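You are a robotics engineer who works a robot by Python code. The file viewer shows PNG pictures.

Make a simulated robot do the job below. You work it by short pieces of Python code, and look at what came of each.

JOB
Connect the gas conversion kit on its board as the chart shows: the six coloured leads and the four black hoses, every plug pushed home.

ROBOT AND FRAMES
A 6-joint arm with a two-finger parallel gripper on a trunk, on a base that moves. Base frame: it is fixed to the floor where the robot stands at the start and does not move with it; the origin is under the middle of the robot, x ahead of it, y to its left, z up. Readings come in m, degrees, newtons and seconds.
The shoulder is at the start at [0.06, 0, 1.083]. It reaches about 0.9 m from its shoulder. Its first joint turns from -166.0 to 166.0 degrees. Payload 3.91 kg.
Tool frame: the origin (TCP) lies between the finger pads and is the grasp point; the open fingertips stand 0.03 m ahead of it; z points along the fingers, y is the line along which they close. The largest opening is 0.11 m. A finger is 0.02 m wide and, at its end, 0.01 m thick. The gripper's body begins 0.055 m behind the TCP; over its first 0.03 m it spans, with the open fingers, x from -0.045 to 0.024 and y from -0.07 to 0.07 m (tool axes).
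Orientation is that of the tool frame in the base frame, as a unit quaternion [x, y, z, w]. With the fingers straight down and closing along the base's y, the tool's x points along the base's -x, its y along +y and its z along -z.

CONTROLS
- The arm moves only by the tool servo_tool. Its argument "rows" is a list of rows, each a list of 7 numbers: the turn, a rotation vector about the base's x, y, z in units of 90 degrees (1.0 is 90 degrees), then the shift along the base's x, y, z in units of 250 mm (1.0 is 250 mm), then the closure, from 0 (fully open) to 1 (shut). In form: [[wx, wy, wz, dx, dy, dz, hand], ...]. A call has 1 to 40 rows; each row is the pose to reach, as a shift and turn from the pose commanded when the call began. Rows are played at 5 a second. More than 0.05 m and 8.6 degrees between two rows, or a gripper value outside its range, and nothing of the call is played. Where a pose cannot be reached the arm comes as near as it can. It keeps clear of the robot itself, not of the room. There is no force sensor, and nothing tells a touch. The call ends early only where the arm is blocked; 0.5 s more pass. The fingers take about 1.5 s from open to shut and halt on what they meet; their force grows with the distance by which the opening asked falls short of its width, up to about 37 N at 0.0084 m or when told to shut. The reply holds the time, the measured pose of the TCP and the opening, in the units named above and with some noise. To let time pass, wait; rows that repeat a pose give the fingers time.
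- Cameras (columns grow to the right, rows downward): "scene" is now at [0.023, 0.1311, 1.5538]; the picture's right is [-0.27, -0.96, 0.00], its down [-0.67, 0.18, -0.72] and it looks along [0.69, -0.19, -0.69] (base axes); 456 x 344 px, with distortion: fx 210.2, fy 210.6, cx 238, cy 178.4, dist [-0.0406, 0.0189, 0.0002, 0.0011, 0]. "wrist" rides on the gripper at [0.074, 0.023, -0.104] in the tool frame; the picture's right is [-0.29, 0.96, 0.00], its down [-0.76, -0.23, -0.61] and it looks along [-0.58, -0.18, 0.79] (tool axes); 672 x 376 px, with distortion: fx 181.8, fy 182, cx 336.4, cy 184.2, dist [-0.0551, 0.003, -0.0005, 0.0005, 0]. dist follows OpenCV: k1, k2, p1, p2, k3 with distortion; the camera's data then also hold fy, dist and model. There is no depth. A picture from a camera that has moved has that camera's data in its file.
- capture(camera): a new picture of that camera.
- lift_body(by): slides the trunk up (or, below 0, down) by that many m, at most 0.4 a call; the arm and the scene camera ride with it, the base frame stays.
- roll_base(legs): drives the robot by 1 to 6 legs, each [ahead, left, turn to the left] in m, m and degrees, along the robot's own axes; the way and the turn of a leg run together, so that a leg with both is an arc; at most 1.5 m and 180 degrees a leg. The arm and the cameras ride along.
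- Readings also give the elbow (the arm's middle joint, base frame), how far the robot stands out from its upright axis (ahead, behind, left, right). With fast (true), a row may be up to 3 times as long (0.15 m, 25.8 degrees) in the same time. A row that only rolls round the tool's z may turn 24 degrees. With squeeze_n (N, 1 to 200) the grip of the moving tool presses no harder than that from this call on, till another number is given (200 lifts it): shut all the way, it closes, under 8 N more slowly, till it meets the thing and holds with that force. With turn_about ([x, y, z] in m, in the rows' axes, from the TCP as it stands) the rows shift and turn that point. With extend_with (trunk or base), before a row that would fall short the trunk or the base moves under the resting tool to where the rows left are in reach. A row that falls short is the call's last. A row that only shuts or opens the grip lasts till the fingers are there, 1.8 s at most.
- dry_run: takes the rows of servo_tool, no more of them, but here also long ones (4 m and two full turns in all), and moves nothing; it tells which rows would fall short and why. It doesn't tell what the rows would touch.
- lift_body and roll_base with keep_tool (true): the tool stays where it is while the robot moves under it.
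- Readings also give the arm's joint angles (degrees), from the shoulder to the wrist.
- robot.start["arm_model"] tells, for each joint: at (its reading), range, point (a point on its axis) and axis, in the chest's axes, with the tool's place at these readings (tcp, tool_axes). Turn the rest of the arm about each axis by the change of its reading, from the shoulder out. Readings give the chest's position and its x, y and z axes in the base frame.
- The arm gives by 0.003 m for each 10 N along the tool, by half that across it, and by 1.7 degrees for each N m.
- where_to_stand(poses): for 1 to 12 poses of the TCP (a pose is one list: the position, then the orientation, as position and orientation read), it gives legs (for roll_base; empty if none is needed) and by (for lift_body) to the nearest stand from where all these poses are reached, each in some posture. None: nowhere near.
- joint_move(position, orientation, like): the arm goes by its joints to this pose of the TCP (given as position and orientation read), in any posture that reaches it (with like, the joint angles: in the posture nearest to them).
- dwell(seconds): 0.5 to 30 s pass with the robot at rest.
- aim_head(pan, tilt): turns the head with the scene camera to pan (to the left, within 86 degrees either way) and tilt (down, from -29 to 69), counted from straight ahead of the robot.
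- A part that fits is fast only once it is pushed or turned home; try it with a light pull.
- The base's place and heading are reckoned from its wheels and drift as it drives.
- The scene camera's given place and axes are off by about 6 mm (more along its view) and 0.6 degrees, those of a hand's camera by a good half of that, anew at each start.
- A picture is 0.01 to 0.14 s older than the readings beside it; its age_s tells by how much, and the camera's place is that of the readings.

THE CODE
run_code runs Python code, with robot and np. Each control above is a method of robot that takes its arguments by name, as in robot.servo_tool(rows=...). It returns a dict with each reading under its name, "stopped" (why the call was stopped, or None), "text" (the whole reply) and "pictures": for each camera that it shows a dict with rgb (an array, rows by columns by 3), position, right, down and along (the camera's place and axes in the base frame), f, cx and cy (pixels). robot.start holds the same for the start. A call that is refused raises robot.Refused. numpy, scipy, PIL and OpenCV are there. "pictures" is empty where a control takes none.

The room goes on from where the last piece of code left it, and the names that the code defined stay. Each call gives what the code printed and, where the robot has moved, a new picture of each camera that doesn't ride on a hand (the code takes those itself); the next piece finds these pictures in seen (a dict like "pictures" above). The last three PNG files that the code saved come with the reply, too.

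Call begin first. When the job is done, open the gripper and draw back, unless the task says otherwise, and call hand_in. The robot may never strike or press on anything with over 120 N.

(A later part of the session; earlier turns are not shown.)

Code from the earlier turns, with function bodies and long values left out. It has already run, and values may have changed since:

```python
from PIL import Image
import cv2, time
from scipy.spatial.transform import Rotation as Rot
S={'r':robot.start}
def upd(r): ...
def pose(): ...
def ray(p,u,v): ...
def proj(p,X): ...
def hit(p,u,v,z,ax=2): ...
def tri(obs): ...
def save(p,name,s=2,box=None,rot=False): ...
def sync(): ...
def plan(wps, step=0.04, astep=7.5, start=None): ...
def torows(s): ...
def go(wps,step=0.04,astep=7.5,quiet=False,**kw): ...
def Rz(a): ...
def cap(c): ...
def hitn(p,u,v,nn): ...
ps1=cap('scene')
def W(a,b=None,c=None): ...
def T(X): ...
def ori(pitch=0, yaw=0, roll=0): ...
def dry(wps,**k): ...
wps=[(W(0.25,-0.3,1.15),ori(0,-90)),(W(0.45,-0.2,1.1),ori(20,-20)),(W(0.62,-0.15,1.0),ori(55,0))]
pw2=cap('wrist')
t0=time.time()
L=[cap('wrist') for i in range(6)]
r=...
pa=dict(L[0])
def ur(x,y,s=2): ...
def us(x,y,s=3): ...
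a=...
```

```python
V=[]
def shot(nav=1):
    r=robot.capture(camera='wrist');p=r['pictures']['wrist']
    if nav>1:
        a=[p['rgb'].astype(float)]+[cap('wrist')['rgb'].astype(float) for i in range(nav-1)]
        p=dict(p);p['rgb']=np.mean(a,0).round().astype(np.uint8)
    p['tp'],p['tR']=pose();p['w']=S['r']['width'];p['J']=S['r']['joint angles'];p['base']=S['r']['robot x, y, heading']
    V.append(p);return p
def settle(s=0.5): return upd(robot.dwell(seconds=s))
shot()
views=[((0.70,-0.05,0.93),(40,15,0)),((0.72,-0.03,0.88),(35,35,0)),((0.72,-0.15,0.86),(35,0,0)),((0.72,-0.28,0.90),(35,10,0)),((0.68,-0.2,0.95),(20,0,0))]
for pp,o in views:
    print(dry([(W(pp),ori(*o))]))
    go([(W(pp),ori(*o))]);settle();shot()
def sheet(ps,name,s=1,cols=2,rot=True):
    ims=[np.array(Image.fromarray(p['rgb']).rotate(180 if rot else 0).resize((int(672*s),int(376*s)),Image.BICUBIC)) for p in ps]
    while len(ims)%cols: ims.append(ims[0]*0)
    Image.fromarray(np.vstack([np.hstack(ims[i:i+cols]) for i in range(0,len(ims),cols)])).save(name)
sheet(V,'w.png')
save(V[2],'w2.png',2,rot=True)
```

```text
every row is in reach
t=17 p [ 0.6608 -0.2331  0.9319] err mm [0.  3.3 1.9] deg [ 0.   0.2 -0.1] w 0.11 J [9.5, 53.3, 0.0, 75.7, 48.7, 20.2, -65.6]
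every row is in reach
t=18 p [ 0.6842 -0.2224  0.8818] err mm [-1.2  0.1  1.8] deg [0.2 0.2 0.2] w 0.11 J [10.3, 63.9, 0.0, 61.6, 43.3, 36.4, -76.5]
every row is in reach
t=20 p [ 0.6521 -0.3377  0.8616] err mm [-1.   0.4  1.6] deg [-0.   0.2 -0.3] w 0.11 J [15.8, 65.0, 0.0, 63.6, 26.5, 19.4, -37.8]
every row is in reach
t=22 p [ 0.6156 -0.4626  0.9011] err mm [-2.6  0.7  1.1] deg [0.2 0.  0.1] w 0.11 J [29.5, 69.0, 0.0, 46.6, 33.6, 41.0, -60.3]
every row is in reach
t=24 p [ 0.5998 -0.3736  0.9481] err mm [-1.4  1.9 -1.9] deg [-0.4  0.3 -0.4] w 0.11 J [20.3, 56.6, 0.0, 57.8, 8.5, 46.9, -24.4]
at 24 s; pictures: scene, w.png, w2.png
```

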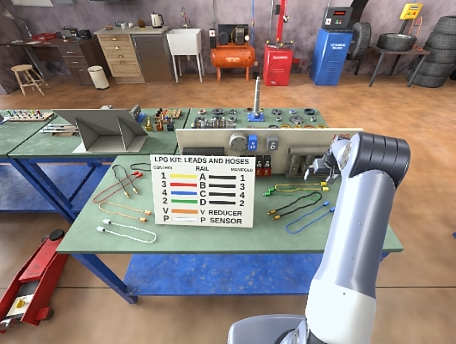

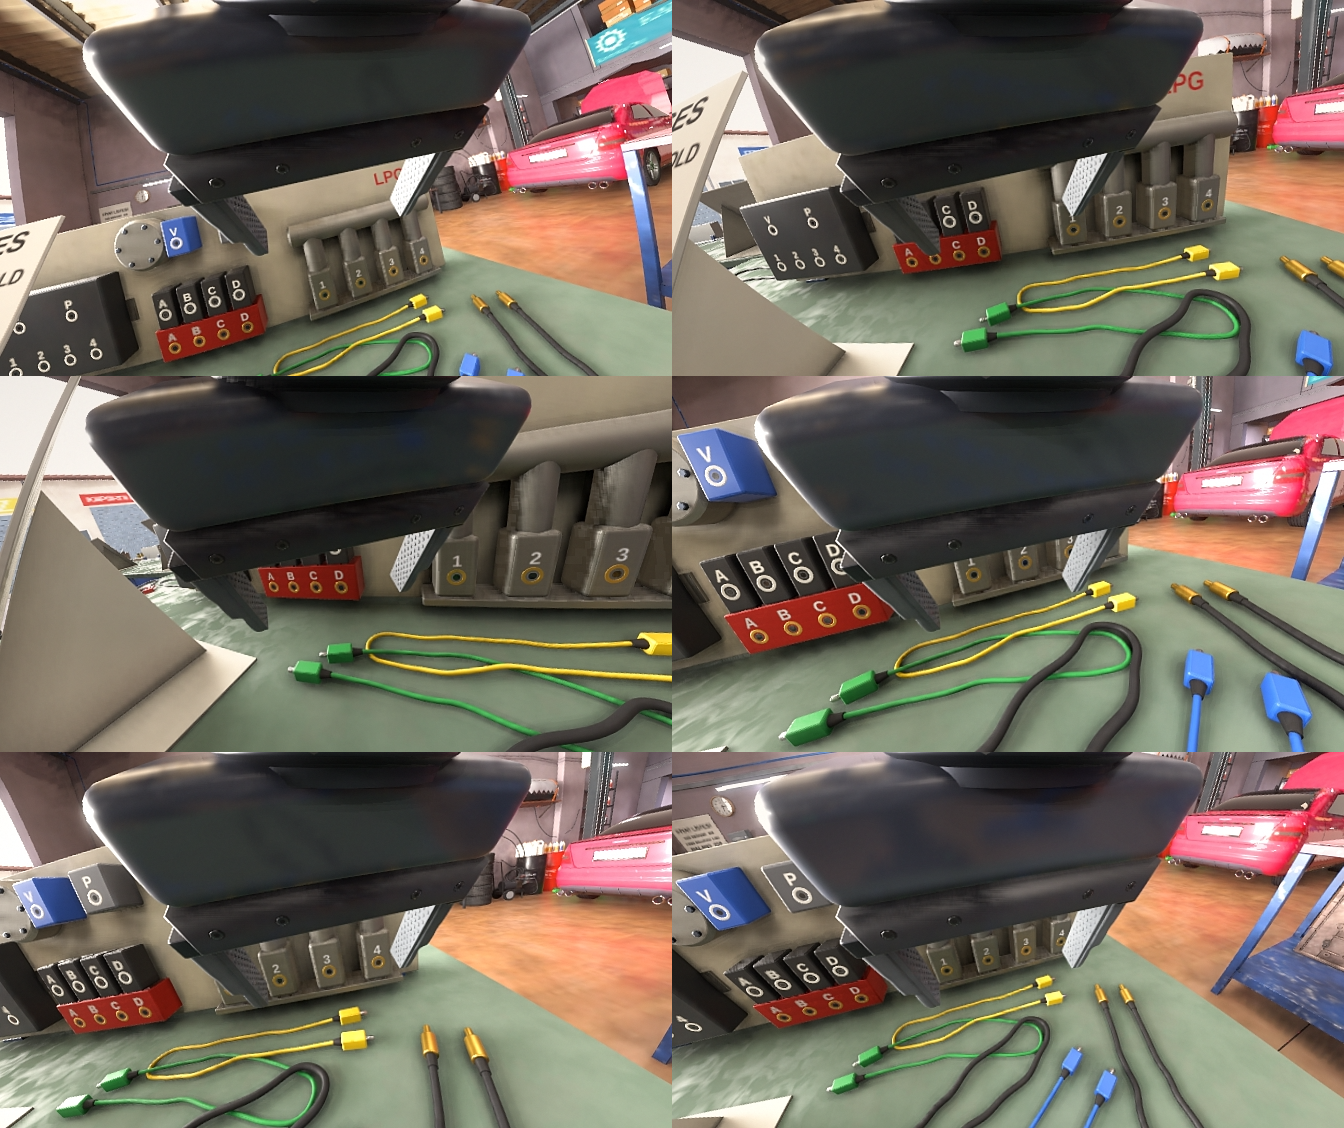

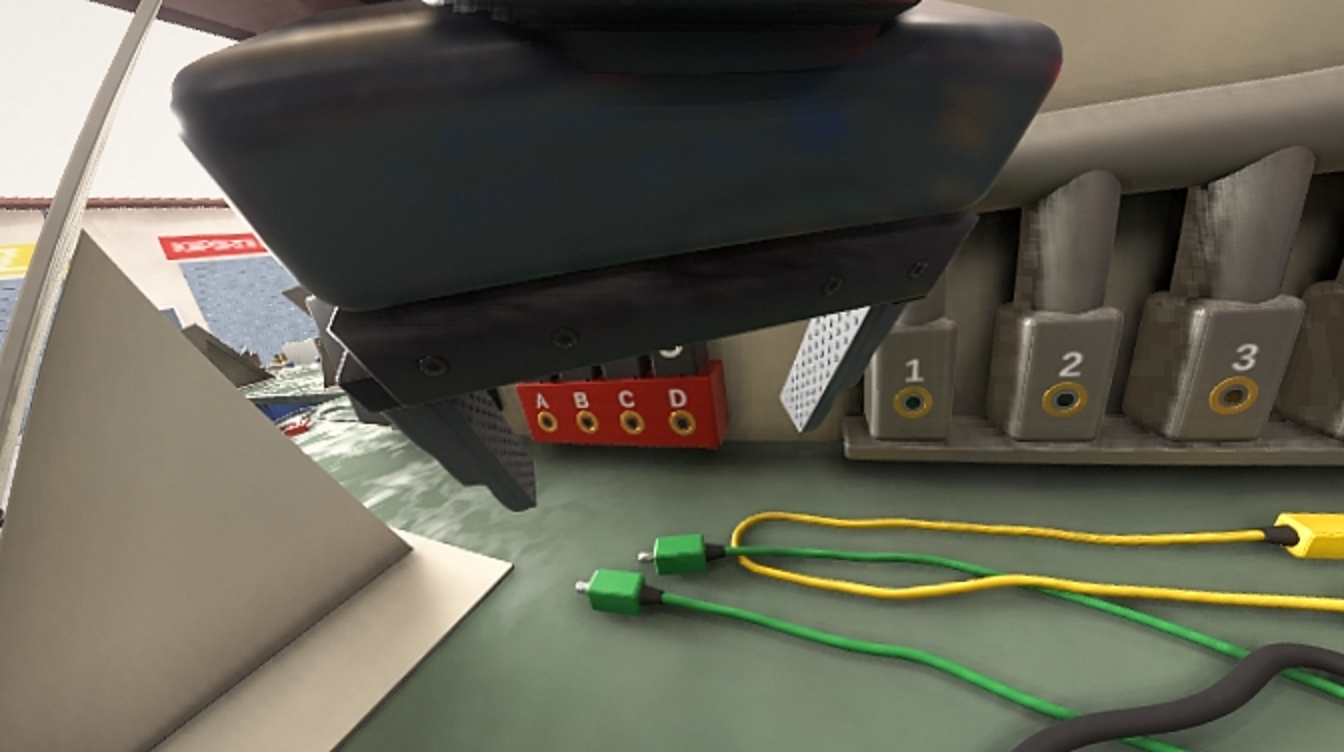

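```python
def sh_(i,x,y): return (V[i],671-(x-672*(i%2)),375-(y-376*(i//2)))
ob={'C1':[(0,15,373),(1,782,266)],'C2':[(0,43,366),(1,800,264)],'C3':[(0,69,360),(1,820,261)],'C4':[(0,96,354),(1,840,259),(5,695,1027)],
'CV':[(0,19,328),(1,772,230)],'CP':[(0,71,316),(1,812,223)],
'RA':[(0,165,315),(3,730,591),(4,57,991),(5,756,985)],'RB':[(0,190,308),(3,765,583),(4,78,986),(5,783,980)],'RC':[(0,214,301),(1,949,221),(3,802,575),(4,100,982),(5,812,976)],'RD':[(0,239,295),(1,975,218),(4,124,977),(5,840,971)],
'HA':[(0,174,348),(2,273,586),(3,759,636),(4,79,1023)],'HB':[(0,199,341),(2,294,587),(3,793,628),(4,100,1020)],'HC':[(0,223,334),(2,316,587),(3,827,620),(4,121,1016)],'HD':[(0,247,327),(2,341,587),(3,862,611),(4,143,1012)],
'M1':[(0,324,295),(2,456,577),(3,973,575),(5,946,970)],'M2':[(0,360,283),(1,1120,222),(2,532,575),(3,1026,563),(4,279,980)],'M3':[(0,393,271),(1,1165,213),(2,617,574),(4,329,971)],'M4':[(0,423,260),(1,1208,205),(4,378,962)],
'V':[(0,176,243),(3,716,476),(4,38,911),(5,721,913)],'P':[(4,95,897),(5,802,895)]}
SK={}
for k,o in ob.items():
    X,e=tri([sh_(*a) for a in o]);SK[k]=T(X);print(k,T(X),e)
from PIL import ImageDraw
def ortho(p,O,ex,ey,w,h,res):
    # O: world point at image centre; ex, ey world unit vectors for right, down
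    nx,ny=int(round(w/res)),int(round(h/res))
    gx,gy=np.meshgrid((np.arange(nx)-(nx-1)/2)*res,(np.arange(ny)-(ny-1)/2)*res)
    X=O+gx.reshape(-1,1)*ex+gy.reshape(-1,1)*ey
    uv=proj(p,X);Y=X-p['position'];d=Y@p['along'];bad=d<0.35*np.linalg.norm(Y,axis=1)
    uv[bad]=-100
    return cv2.remap(p['rgb'],uv[:,0].reshape(ny,nx).astype(np.float32),uv[:,1].reshape(ny,nx).astype(np.float32),cv2.INTER_CUBIC)
def top(p,nc,tc,z,w=0.6,h=0.4,res=0.0005,grid=0.05,name=None):
    im=Image.fromarray(ortho(p,W(nc,tc,z),W(0,-1,0),W(-1,0,0),w,h,res));d=ImageDraw.Draw(im,'RGBA')
    if grid:
      for tt in np.arange(np.ceil((tc-w/2)/grid),np.floor((tc+w/2)/grid)+1)*grid:
        x=(tc-tt)/res+im.width/2;d.line([x,0,x,im.height],fill=(255,255,255,60));d.text((x+2,2),'%.2f'%tt,fill=(255,255,0))
      for nn in np.arange(np.ceil((nc-h/2)/grid),np.floor((nc+h/2)/grid)+1)*grid:
        y=(nc-nn)/res+im.height/2;d.line([0,y,im.width,y],fill=(255,255,255,60));d.text((2,y+2),'%.2f'%nn,fill=(255,255,0))
    if name: im.save(name)
    return im
for nm,o in {'gtip':[(1,957,343),(2,289,669),(3,781,739),(4,56,1109),(5,829,1089)],'btip':[(3,1200,649),(5,1076,1046),(0,473,354)],'foot':[(1,913,343),(2,256,659),(4,33,1108),(5,793,1096)],'gusset':[(1,845,349),(2,206,650)],'gtop':[(2,41,492),(1,672,255)]}.items():
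    X,e=tri([sh_(*a) for a in o]);print(nm,T(X),e)
```

```text
C1 [0.8284 0.4134 0.8322] [[-0.0, -0.4], [0.1, 0.3]]
C2 [0.8273 0.3655 0.8324] [[-0.0, -0.4], [0.1, 0.3]]
C3 [0.8421 0.3392 0.8253] [[-0.0, -0.0], [0.0, 0.0]]
C4 [0.8251 0.2703 0.8339] [[0.7, 0.2], [0.0, 0.6], [-1.3, -0.6]]
CV [0.8141 0.367  0.9082] [[0.0, -0.2], [-0.0, 0.1]]
CP [0.8165 0.2813 0.9072] [[0.0, -0.1], [-0.0, 0.1]]
RA [0.8252 0.1405 0.8737] [[0.3, 2.6], [-0.7, 0.3], [-2.8, 2.2], [0.7, -5.4]]
RB [0.8245 0.0993 0.8738] [[0.7, 2.0], [-0.7, 0.8], [-2.0, 1.1], [0.1, -4.0]]
RC [0.8214 0.0562 0.8734] [[-0.5, 0.9], [0.9, 0.8], [-0.4, 0.5], [-1.3, 0.3], [0.2, -2.5]]
RD [0.8201 0.0151 0.8728] [[0.0, 1.0], [0.6, 1.4], [-0.5, -1.0], [-0.7, -1.5]]
HA [0.8181 0.1345 0.8155] [[-1.1, 0.7], [1.0, -0.2], [0.5, -0.7], [-0.5, 0.4]]
HB [0.8176 0.0926 0.8154] [[-1.4, 0.4], [1.5, 0.3], [-0.2, -0.7], [-0.3, 0.3]]
HC [0.8173 0.0528 0.8159] [[-1.4, 0.5], [1.4, 0.3], [0.2, -0.2], [-0.3, -0.2]]
HD [0.8157 0.012  0.8172] [[-1.5, 0.8], [1.2, 0.3], [0.9, -0.4], [-0.3, -0.4]]
M1 [ 0.8219 -0.125   0.8275] [[-1.2, 1.1], [2.7, 0.4], [0.1, 0.6], [-0.2, -1.3]]
M2 [ 0.8197 -0.1949  0.8276] [[-1.7, 0.8], [0.1, 0.7], [1.6, -1.2], [1.2, 0.4], [0.6, -0.9]]
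M3 [ 0.8212 -0.2643  0.8274] [[-1.7, 0.6], [0.2, 0.1], [2.8, -0.2], [1.1, -0.4]]
M4 [ 0.8243 -0.3343  0.8258] [[-1.6, 0.4], [1.4, -0.0], [1.2, -0.2]]
V [0.8222 0.0932 0.9838] [[-0.1, 1.4], [0.1, -0.5], [-0.2, -0.5], [-0.6, -1.1]]
P [0.8254 0.0025 0.9831] [[-0.4, 0.7], [0.3, -0.8]]
gtip [0.7042 0.0316 0.7844] [[0.3, 0.8], [0.7, 0.2], [-0.1, 2.6], [-0.7, -0.1], [-0.9, -1.7]]
btip [ 0.6626 -0.2703  0.7851] [[2.7, 0.3], [-0.3, -1.7], [-0.5, 1.7]]
foot [0.7133 0.0879 0.7757] [[-0.3, 0.1], [0.9, 0.9], [-0.5, 0.1], [-0.7, -0.5]]
gusset [0.7099 0.1774 0.773 ] [[0.2, -1.0], [-0.3, 0.8]]
gtop [0.6243 0.0779 0.9544] [[20.4, -10.9], [-25.5, 18.3]]
at 24 s; pictures: none, as the robot has not moved
```

```python
EX,EY=W(0,-1,0),W(0,0,-1)
def patch(p,X,w=0.04,res=0.00025): return ortho(p,W(X),EX,EY,w,w,res)
rows_=[]
for i in range(6):
    rows_.append(np.hstack([cv2.resize(patch(V[i],SK[k]),(100,100)) for k in ['C1','C4','CP','RA','RD','HA','HD','M1','M2','M3','M4','V','P']]))
Image.fromarray(np.vstack(rows_)).save('w.png')
top(V[5],0.68,-0.15,0.78,0.7,0.4,0.0005,name='w2.png')
```

```text
at 24 s; pictures: w.png, w2.png
```

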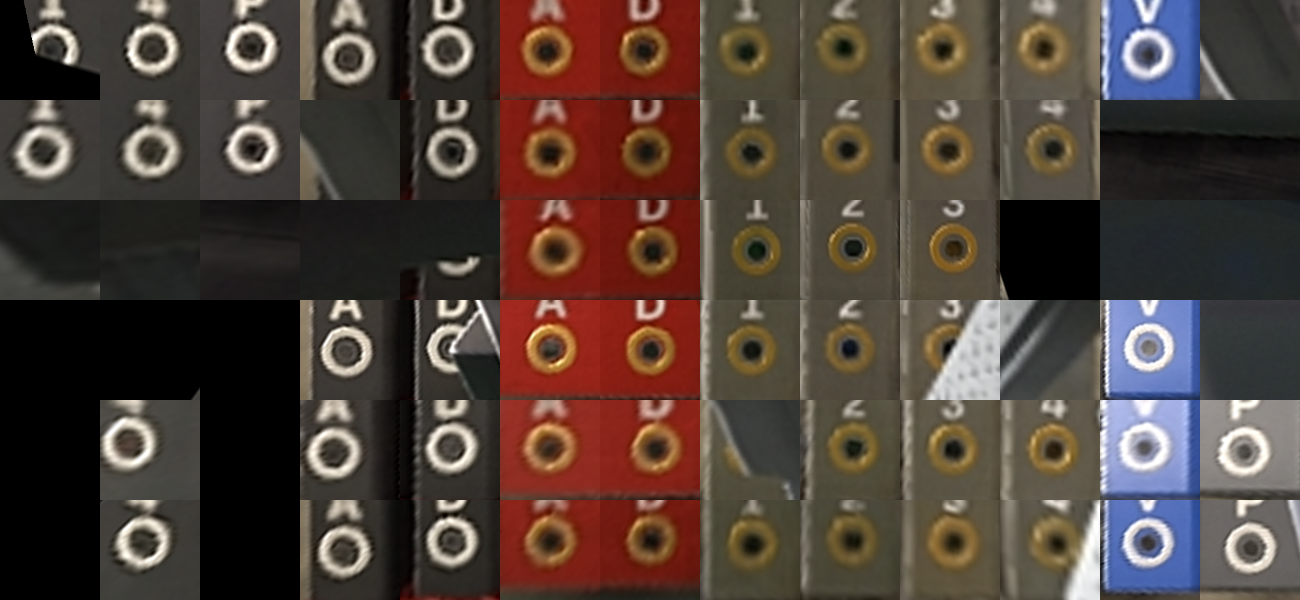

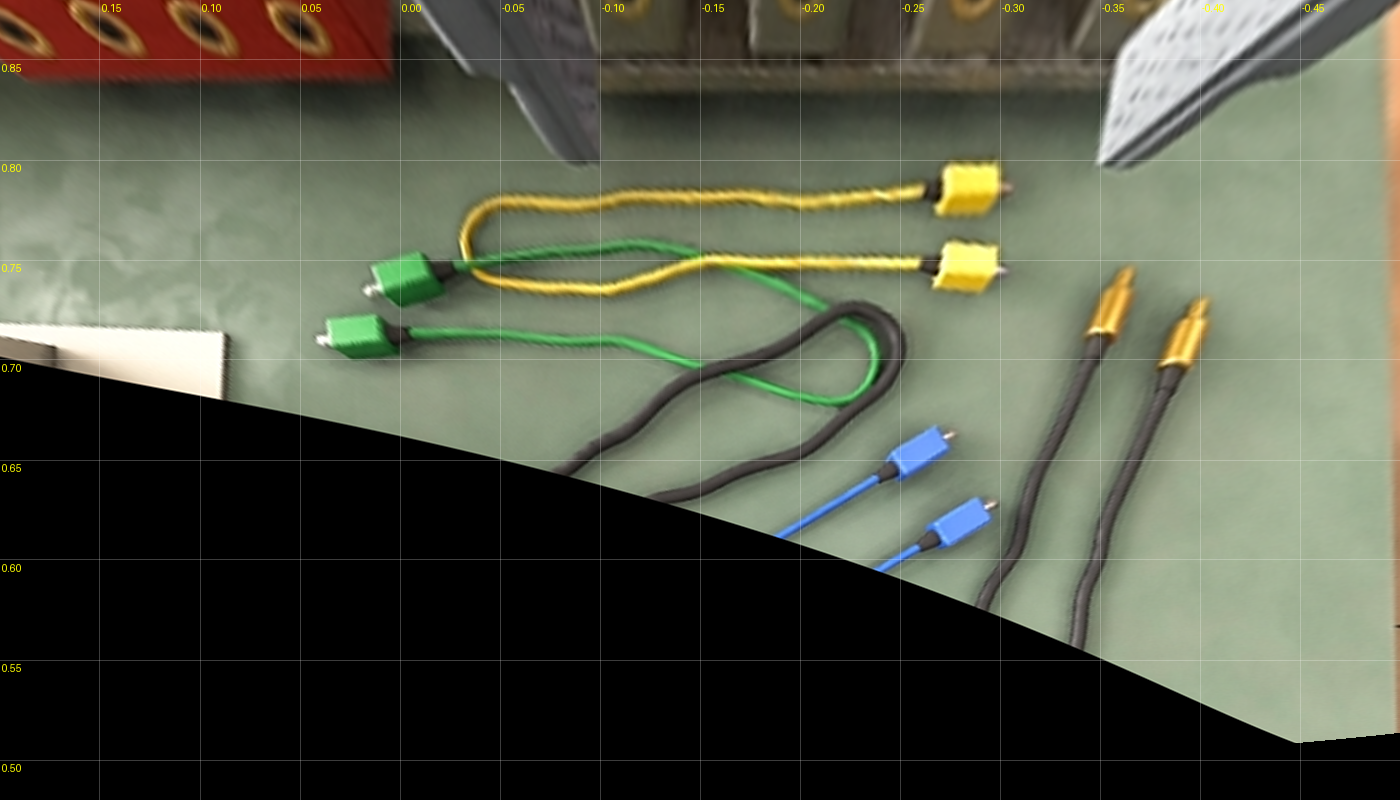

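```python
from scipy.optimize import least_squares
from scipy import ndimage as ndi
def ringT(res=0.00025,R=0.0115):
    m=int(R/res);g=np.arange(-m,m+1)*res;rr=np.hypot(*np.meshgrid(g,g))
    Tm=1/(1+np.exp((rr-0.0095)/0.0005))/(1+np.exp(-(rr-0.0055)/0.0005))
    return Tm.astype(np.float32),((rr<R)).astype(np.float32)
RT,RM=ringT()
def findring(p,k,X,search=0.008):
    res=0.00025;w=2*(0.0115+search)+res
    im=ortho(p,W(X),EX,EY,w,w,res).astype(np.float32)
    if (im.sum(2)==0).mean()>0.02: return None
    if k[0]=='H': g=im[...,1]
    elif k[0]=='M': g=im[...,0]-im[...,2]*0.8
    elif k=='V': g=im[...,0]
    else: g=im.mean(2)
    sc=cv2.matchTemplate(g,RT,cv2.TM_CCOEFF_NORMED,mask=RM);sc=np.nan_to_num(sc)
    y,x=np.unravel_index(sc.argmax(),sc.shape)
    if min(x,y)==0 or x==sc.shape[1]-1 or y==sc.shape[0]-1: return None
    dx=0.5*(sc[y,x-1]-sc[y,x+1])/(sc[y,x-1]-2*sc[y,x]+sc[y,x+1]);dy=0.5*(sc[y-1,x]-sc[y+1,x])/(sc[y-1,x]-2*sc[y,x]+sc[y+1,x])
    Xw=W(X)+EX*(x+dx-(sc.shape[1]-1)/2)*res+EY*(y+dy-(sc.shape[0]-1)/2)*res
    return proj(p,Xw)[0],float(sc[y,x]),T(Xw)
SK['C3']=(SK['C2']+SK['C4'])/2
OB=[]
for i,p in enumerate(V):
    s=''
    for k in SK:
        f=findring(p,k,SK[k])
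        if f and f[1]>0.5: s+=' %s:%.2f'%(k,f[1])
        if f and f[1]>0.75: OB.append((i,k,f[0]))
    print(i,s)
# nominal camera in tool frame
def camR(p): return Rot.from_matrix(np.stack([p['right'],p['down'],p['along']],1))
for p in V:
    print(p['tR'].inv().apply(p['position']-p['tp']),(p['tR'].inv()*camR(p)).as_rotvec())
```

```text
0  C3:0.86 C4:0.90 CV:0.90 CP:0.94 RA:0.90 RB:0.91 RC:0.95 RD:0.95 HA:0.95 HB:0.93 HC:0.94 HD:0.91 M1:0.87 M2:0.87 M3:0.87 M4:0.91 V:0.95
1  C1:0.82 C2:0.82 C3:0.84 C4:0.86 CV:0.93 CP:0.93 RC:0.92 RD:0.95 HA:0.95 HB:0.87 HC:0.90 HD:0.94 M1:0.89 M2:0.91 M3:0.94 M4:0.91
2  HA:0.93 HB:0.90 HC:0.92 HD:0.90 M1:0.93 M2:0.95 M3:0.97
3  RA:0.84 RB:0.86 RC:0.91 RD:0.54 HA:0.87 HB:0.90 HC:0.87 HD:0.91 M1:0.92 M2:0.90 M3:0.60 V:0.89
4  RA:0.87 RB:0.89 RC:0.90 RD:0.93 HA:0.93 HB:0.91 HC:0.90 HD:0.91 M2:0.92 M3:0.89 M4:0.95 V:0.89 P:0.87
5  C4:0.84 RA:0.87 RB:0.86 RC:0.91 RD:0.93 HA:0.92 HB:0.92 HC:0.94 HD:0.91 M1:0.84 M2:0.89 M3:0.88 M4:0.85 V:0.91 P:0.90
[ 0.074   0.022  -0.1038] [-0.4492 -0.6038  1.7883]
[ 0.0764  0.0221 -0.1045] [-0.4508 -0.6074  1.7878]
[ 0.0749  0.0232 -0.1041] [-0.4484 -0.6064  1.7886]
[ 0.075   0.0225 -0.1037] [-0.4498 -0.6081  1.7894]
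[ 0.0753  0.0214 -0.1037] [-0.4516 -0.6052  1.7914]
[ 0.0741  0.0208 -0.1058] [-0.4514 -0.6077  1.7896]
at 24 s; pictures: none, as the robot has not moved
```

```python
cam_t=np.array([0.074,0.023,-0.104]);cam_R=Rot.from_rotvec(np.mean([(p['tR'].inv()*camR(p)).as_rotvec() for p in V],0))
def withpose(p,pos,R):
    q=dict(p);M=R.as_matrix();q['position']=pos;q['right'],q['down'],q['along']=M[:,0],M[:,1],M[:,2];return q
def corr(p,x,mode='cam'):
    if mode=='cam': pos,R=p.get('pos0',p['position']),p.get('R0',None) or camR(p)
    else: pos,R=p['tp']+p['tR'].apply(cam_t),p['tR']*cam_R
    return withpose(p,pos+R.apply(x[:3]),R*Rot.from_rotvec(x[3:6]))
def BA(OB,mode,perview=False,pr=True):
    keys=sorted(set(o[1] for o in OB));vi=sorted(set(o[0] for o in OB))
    def res(x):
        P={i:corr(V[i],x[:6],mode) for i in vi};out=[x[:3]/0.004*0.3,x[3:6]/0.007*0.3]
        if perview:
            y=x[6+3*len(keys):].reshape(-1,6)
            for j,i in enumerate(vi):
                P[i]=withpose(P[i],P[i]['position']+y[j,:3],Rot.from_rotvec(y[j,3:])*camR(P[i]))
                out+= [y[j,:3]/0.0007*0.3,y[j,3:]/0.002*0.3]
        X=x[6:6+3*len(keys)].reshape(-1,3)
        return np.concatenate([proj(P[i],W(X[keys.index(k)]))[0]-uv for i,k,uv in OB]+out)
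    x0=np.concatenate([np.zeros(6)]+[SK[k] for k in keys]+([np.zeros(6*len(vi))] if perview else []))
    s=least_squares(res,x0,x_scale=0.001,loss='soft_l1',f_scale=0.5)
    e=res(s.x)[:2*len(OB)]
    if pr: print(mode,'rms',np.sqrt((e**2).mean()),'x',s.x[:3]*1000,np.degrees(s.x[3:6]))
    if perview and pr: y=s.x[6+3*len(keys):].reshape(-1,6);print(np.c_[y[:,:3]*1000,np.degrees(y[:,3:])].round(2))
    return s.x,dict(zip(keys,s.x[6:6+3*len(keys)].reshape(-1,3)))
x1,K1=BA(OB,'cam');x2,K2=BA(OB,'tcp');x3,K3=BA(OB,'cam',True)
for k in K1: print(k,K1[k],K3[k])
```

```text
cam rms 0.2897039715847958 x [-0.9654  3.3642  3.6652] [-0.153  -0.3569 -0.2163]
tcp rms 0.23488565618161725 x [0.0265 4.4054 1.0772] [-0.415  -0.1656 -0.1477]
cam rms 0.04073033802166196 x [0.6501 5.8833 2.5637] [-0.2393 -0.1721 -0.215 ]
[[-0.39 -0.3   0.2  -0.01 -0.01 -0.05]
 [ 0.03 -0.04  0.23  0.05 -0.05 -0.05]
 [ 0.04 -0.19 -0.21  0.02  0.01 -0.02]
 [ 0.21  0.2   0.08  0.02 -0.    0.03]
 [-0.07 -0.37  0.49 -0.08 -0.02  0.03]
 [ 0.17  0.82 -0.98  0.01  0.07  0.06]]
C1 [0.7318 0.2236 0.8853] [0.6361 0.0517 0.938 ]
C2 [0.8149 0.3314 0.8424] [0.8747 0.4326 0.816 ]
C3 [0.819  0.2939 0.8413] [0.8214 0.3006 0.8434]
C4 [0.8241 0.2562 0.8394] [0.8225 0.2573 0.8432]
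CP [0.8211 0.2745 0.9099] [0.8208 0.2775 0.9136]
CV [0.8187 0.359  0.9103] [0.8189 0.3635 0.9138]
HA [0.8255 0.1323 0.8161] [0.824  0.1334 0.8201]
HB [0.8255 0.0918 0.8162] [0.8243 0.0932 0.8202]
HC [0.8261 0.0519 0.8161] [0.825  0.0534 0.82  ]
HD [0.8263 0.0117 0.8162] [0.8253 0.0132 0.82  ]
M1 [ 0.8293 -0.1294  0.8284] [ 0.827  -0.1273  0.8327]
M2 [ 0.8278 -0.1992  0.8294] [ 0.8275 -0.1973  0.8329]
M3 [ 0.8278 -0.269   0.83  ] [ 0.8279 -0.2673  0.8331]
M4 [ 0.8281 -0.3389  0.8297] [ 0.8287 -0.3373  0.8331]
P [ 0.8279 -0.0024  0.9832] [ 0.8258 -0.0016  0.9864]
RA [0.8259 0.1326 0.8743] [0.8241 0.1335 0.8781]
RB [0.8263 0.0925 0.8742] [0.8246 0.0935 0.878 ]
RC [0.8264 0.052  0.8742] [0.825  0.0534 0.878 ]
RD [0.8265 0.0118 0.8742] [0.8254 0.0132 0.8781]
V [0.827  0.0901 0.9852] [0.8248 0.0906 0.9884]
at 24 s; pictures: none, as the robot has not moved
```

```python
go([(W(0.55,-0.2,1.05),ori(20,0)),(W(0.42,-0.05,1.2),ori(20,80))])
settle();p=cap('scene');save(p,'s.png',3)
p=shot();save(p,'w.png',2,rot=True)
```

```text
t=28 p [ 0.3894 -0.1609  1.2023] err mm [-1.7  0.2  2.3] deg [ 0.  -0.1  0. ] w 0.11 J [19.6, 9.7, 0.0, 84.1, 19.9, 89.4, -100.0]
at 29 s; pictures: scene, s.png, w.png
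```

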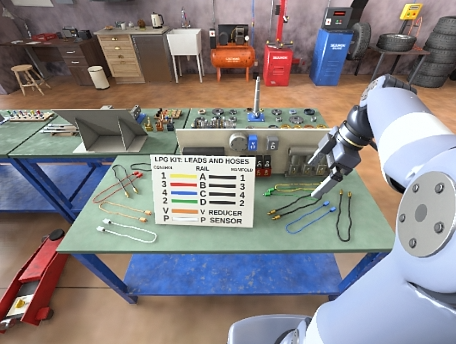

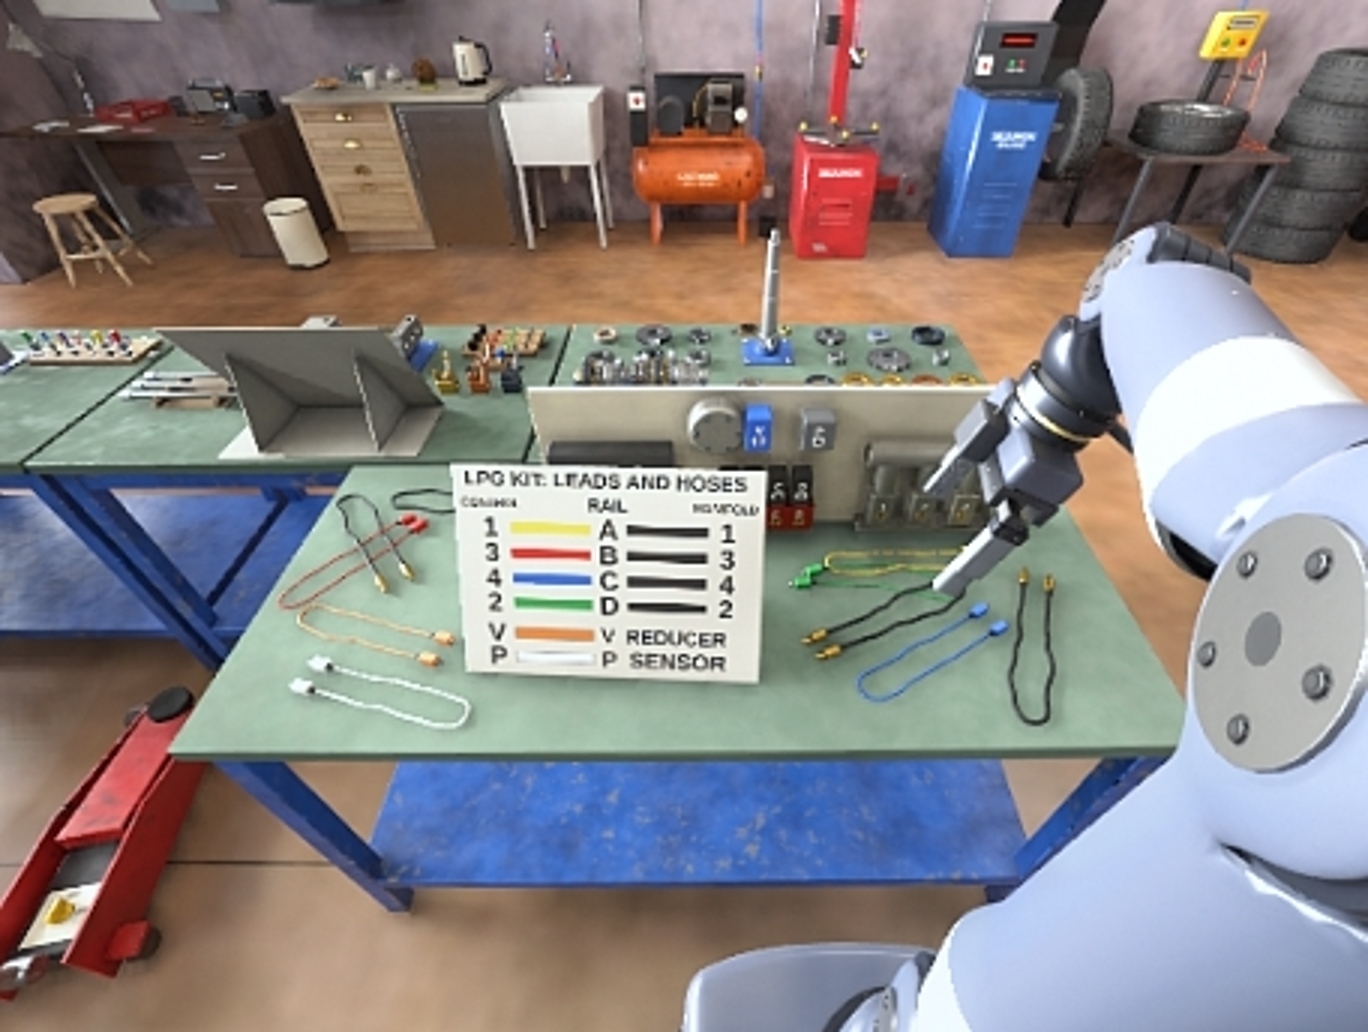

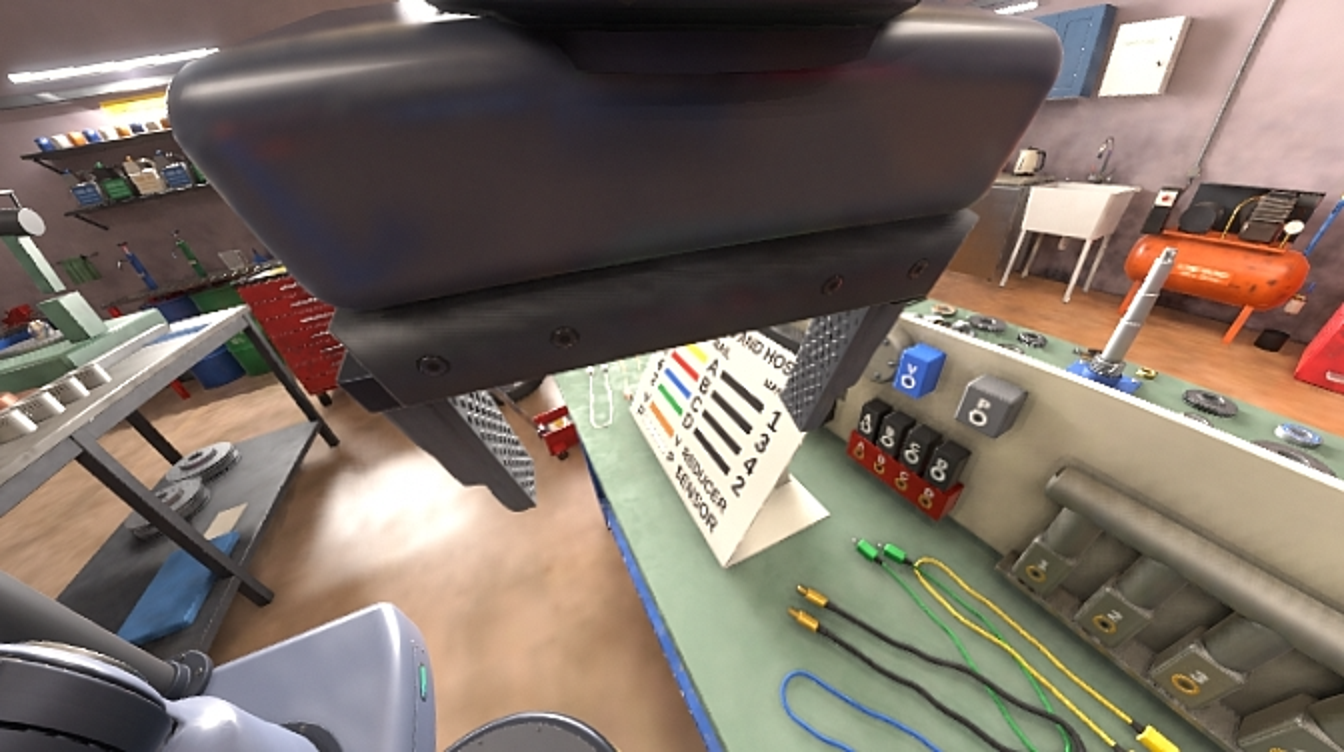

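```python
go([(W(0.42,0.0,1.25),ori(30,0))])
settle();p=cap('scene');save(p,'s.png',3);shot()
go([(W(0.42,0.0,1.25),ori(20,-70))])
settle();p=cap('scene');save(p,'s2.png',3);shot()
sheet(V[-2:],'w.png')
```

```text
t=32 p [ 0.4033 -0.1111  1.2526] err mm [-1.2  1.8  2.6] deg [-0.  -0.1 -0.4] w 0.11 J [0.1, -8.2, 0.0, 94.9, -0.4, 63.2, 0.7]
t=34 p [ 0.4039 -0.1116  1.2503] err mm [-0.6  1.3  0.3] deg [ 0.1 -0.2 -0.1] w 0.11 J [-10.7, 5.2, 0.0, 80.6, -19.6, 90.8, 80.4]
at 35 s; pictures: scene, s.png, s2.png, w.png
```

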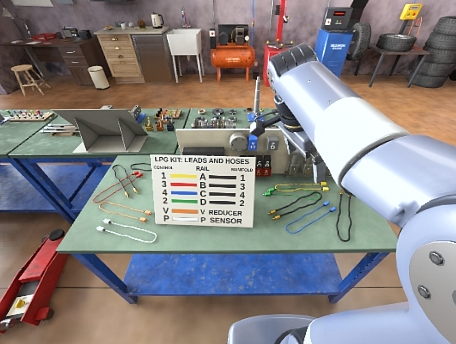

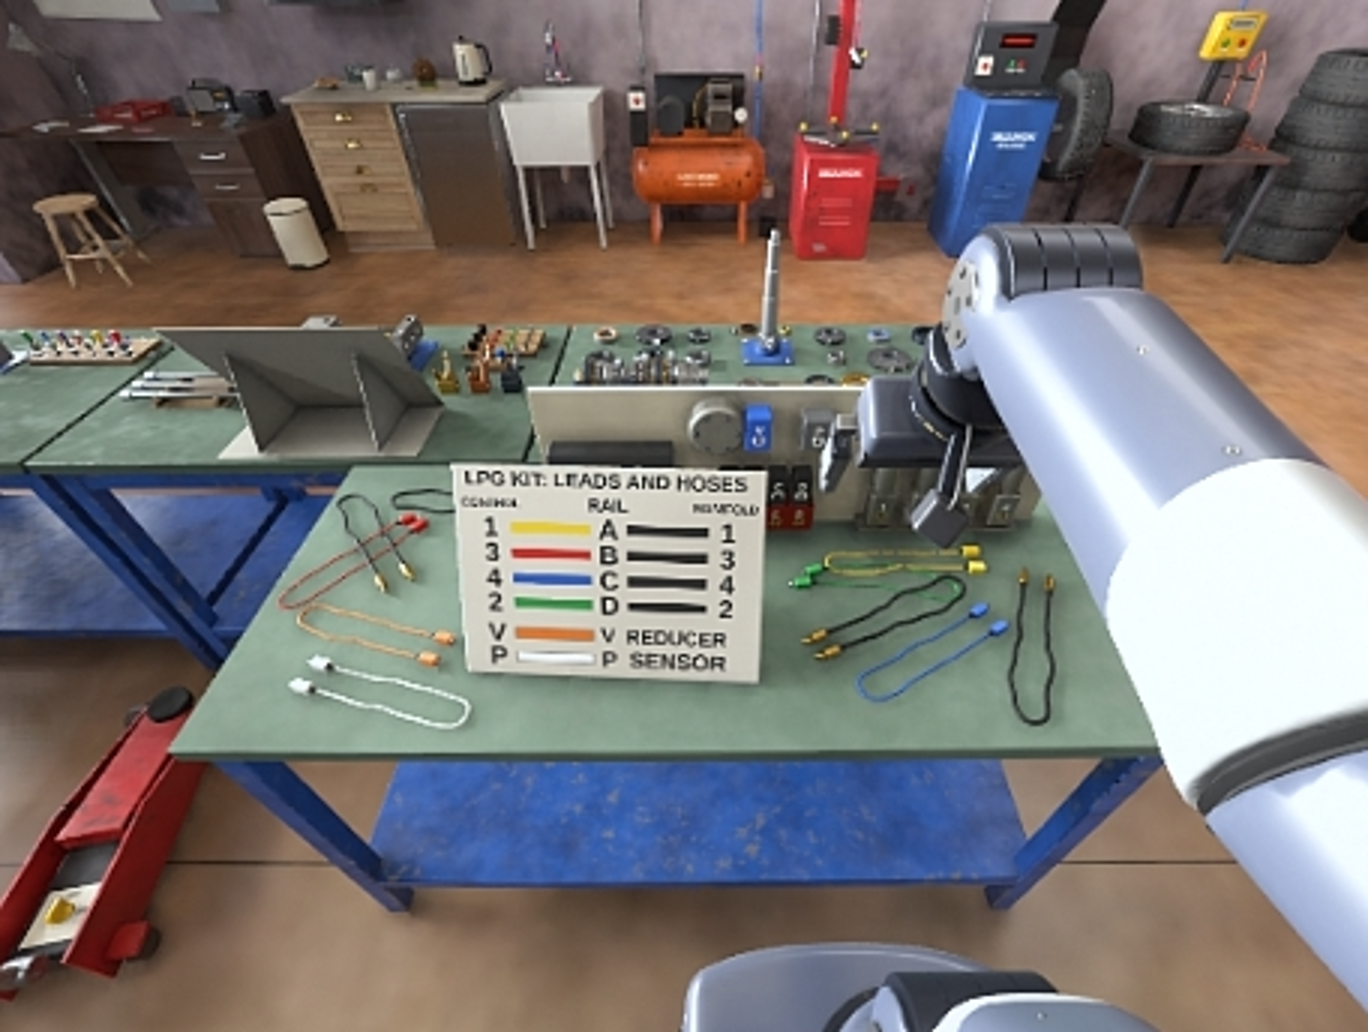

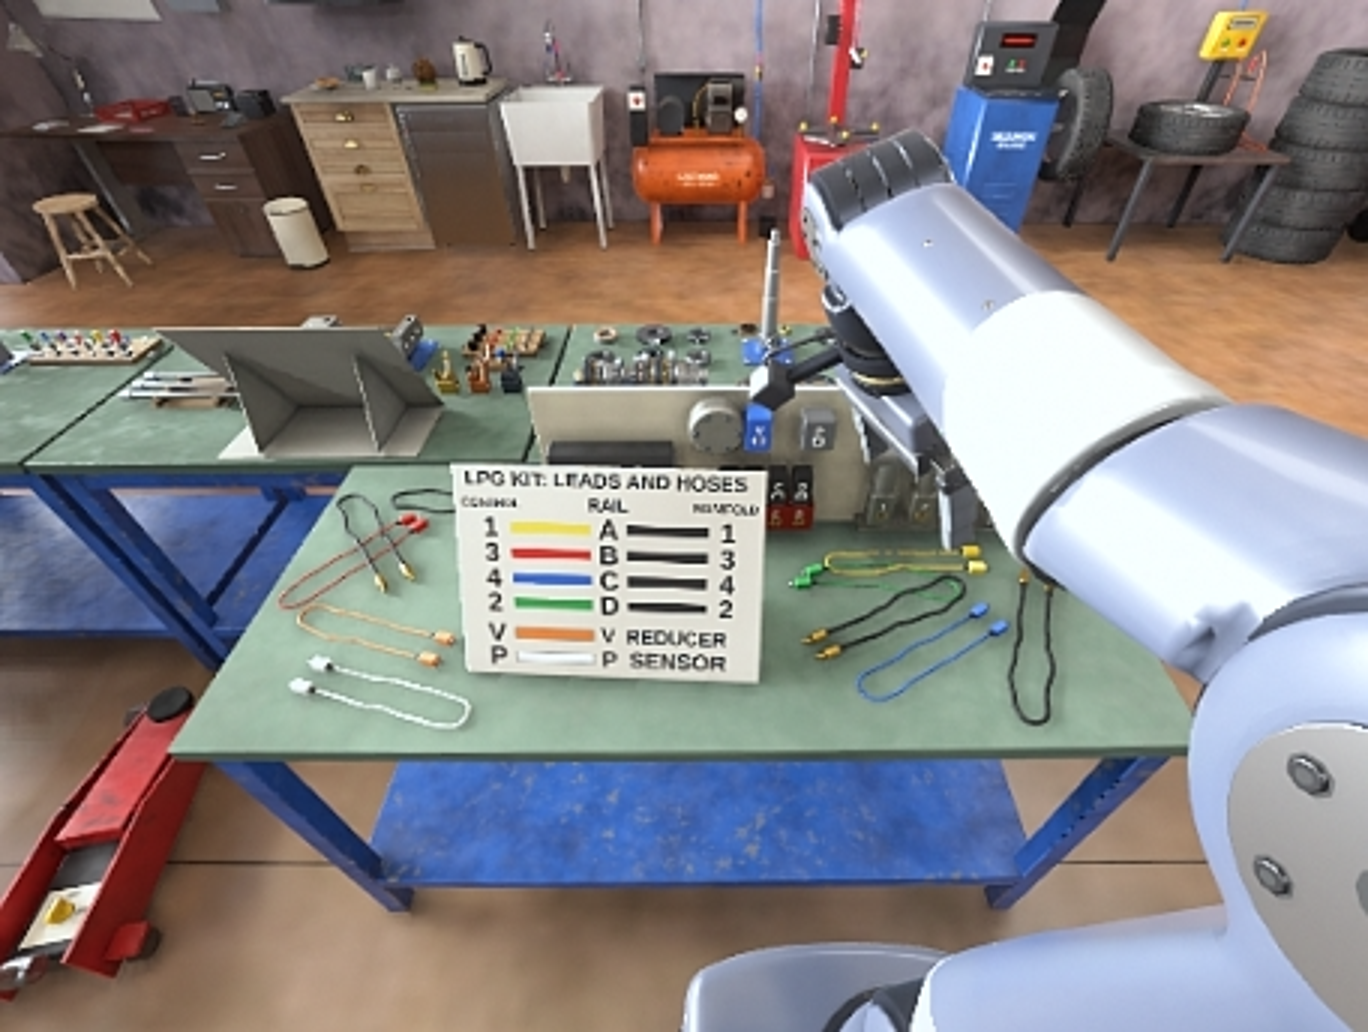

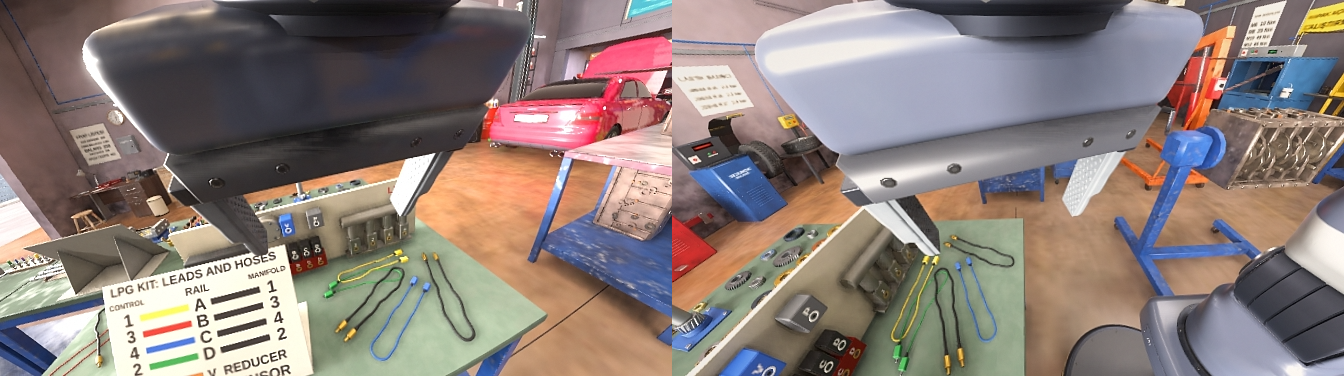

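```python
views=[((0.6,-0.2,1.08),(10,-60,0)),((0.68,-0.2,0.93),(10,-60,0)),((0.68,-0.12,0.92),(10,0,0)),((0.68,-0.08,0.92),(10,70,0)),((0.66,-0.12,0.92),(35,0,-70)),((0.66,-0.12,0.92),(40,0,-120)),((0.66,-0.12,0.92),(40,0,-60)),((0.66,-0.12,0.92),(35,0,0)),((0.66,-0.15,0.92),(35,0,70))]
i0=len(V)
for pp,o in views:
    d=dry([(W(pp),ori(*o))])
    if not d.startswith('every'): print(pp,o,d);continue
    go([(W(pp),ori(*o))]);settle();shot()
sheet(V[i0:],'w.png',s=0.7,cols=3)
```

```text
t=37 p [ 0.5243 -0.3514  1.0785] err mm [ 0.2  2.6 -1.5] deg [ 0.2  0.3 -0.2] w 0.11 J [18.3, 42.1, 0.0, 58.6, -7.0, 72.2, 44.1]
t=40 p [ 0.5991 -0.3725  0.9291] err mm [-2.1  3.  -0.9] deg [ 0.2  0.3 -0.2] w 0.11 J [16.0, 64.1, 0.0, 44.8, -7.8, 64.3, 47.6]
t=42 p [ 0.6217 -0.2981  0.9211] err mm [-1.   0.3  1.1] deg [-0.   0.2  0.4] w 0.11 J [12.0, 60.2, 0.0, 54.3, 2.3, 55.9, -13.1]
t=45 p [ 0.633  -0.2585  0.9202] err mm [-0.4  1.4  0.2] deg [-0.3  0.1  0.1] w 0.11 J [10.9, 63.6, 0.0, 47.4, 10.5, 67.6, -84.5]
t=47 p [ 0.6021 -0.2918  0.9206] err mm [-1.3  1.3  0.6] deg [-0.1  0.2  0.1] w 0.11 J [14.4, 50.9, 0.0, 80.8, 29.5, 16.2, -110.0]
(0.66, -0.12, 0.92) (40, 0, -120) would fall short: row 3 (row 3: joint 6 at its end (1 is at the shoulder); short by 0.001 m and 6.0 degrees; another posture of the arm reaches the last pose; with extend_with the robot looks for a place from which the rows are in reach)
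t=48 p [ 0.6023 -0.2915  0.9206] err mm [-1.1  1.6  0.6] deg [-0.   0.2  0.1] w 0.11 J [14.8, 50.8, 0.0, 83.9, 55.3, 11.2, -126.0]
t=51 p [ 0.602  -0.2922  0.9218] err mm [-1.4  0.9  1.8] deg [ 0.3  0.3 -0.1] w 0.11 J [14.5, 50.9, 0.0, 80.6, 29.5, 16.6, -39.9]
t=54 p [ 0.594  -0.3195  0.9211] err mm [-1.3  2.5  1.1] deg [0.5 0.4 0.2] w 0.11 J [17.9, 51.8, 0.0, 78.8, 33.2, 18.9, 23.9]
at 54 s; pictures: scene, w.png
```

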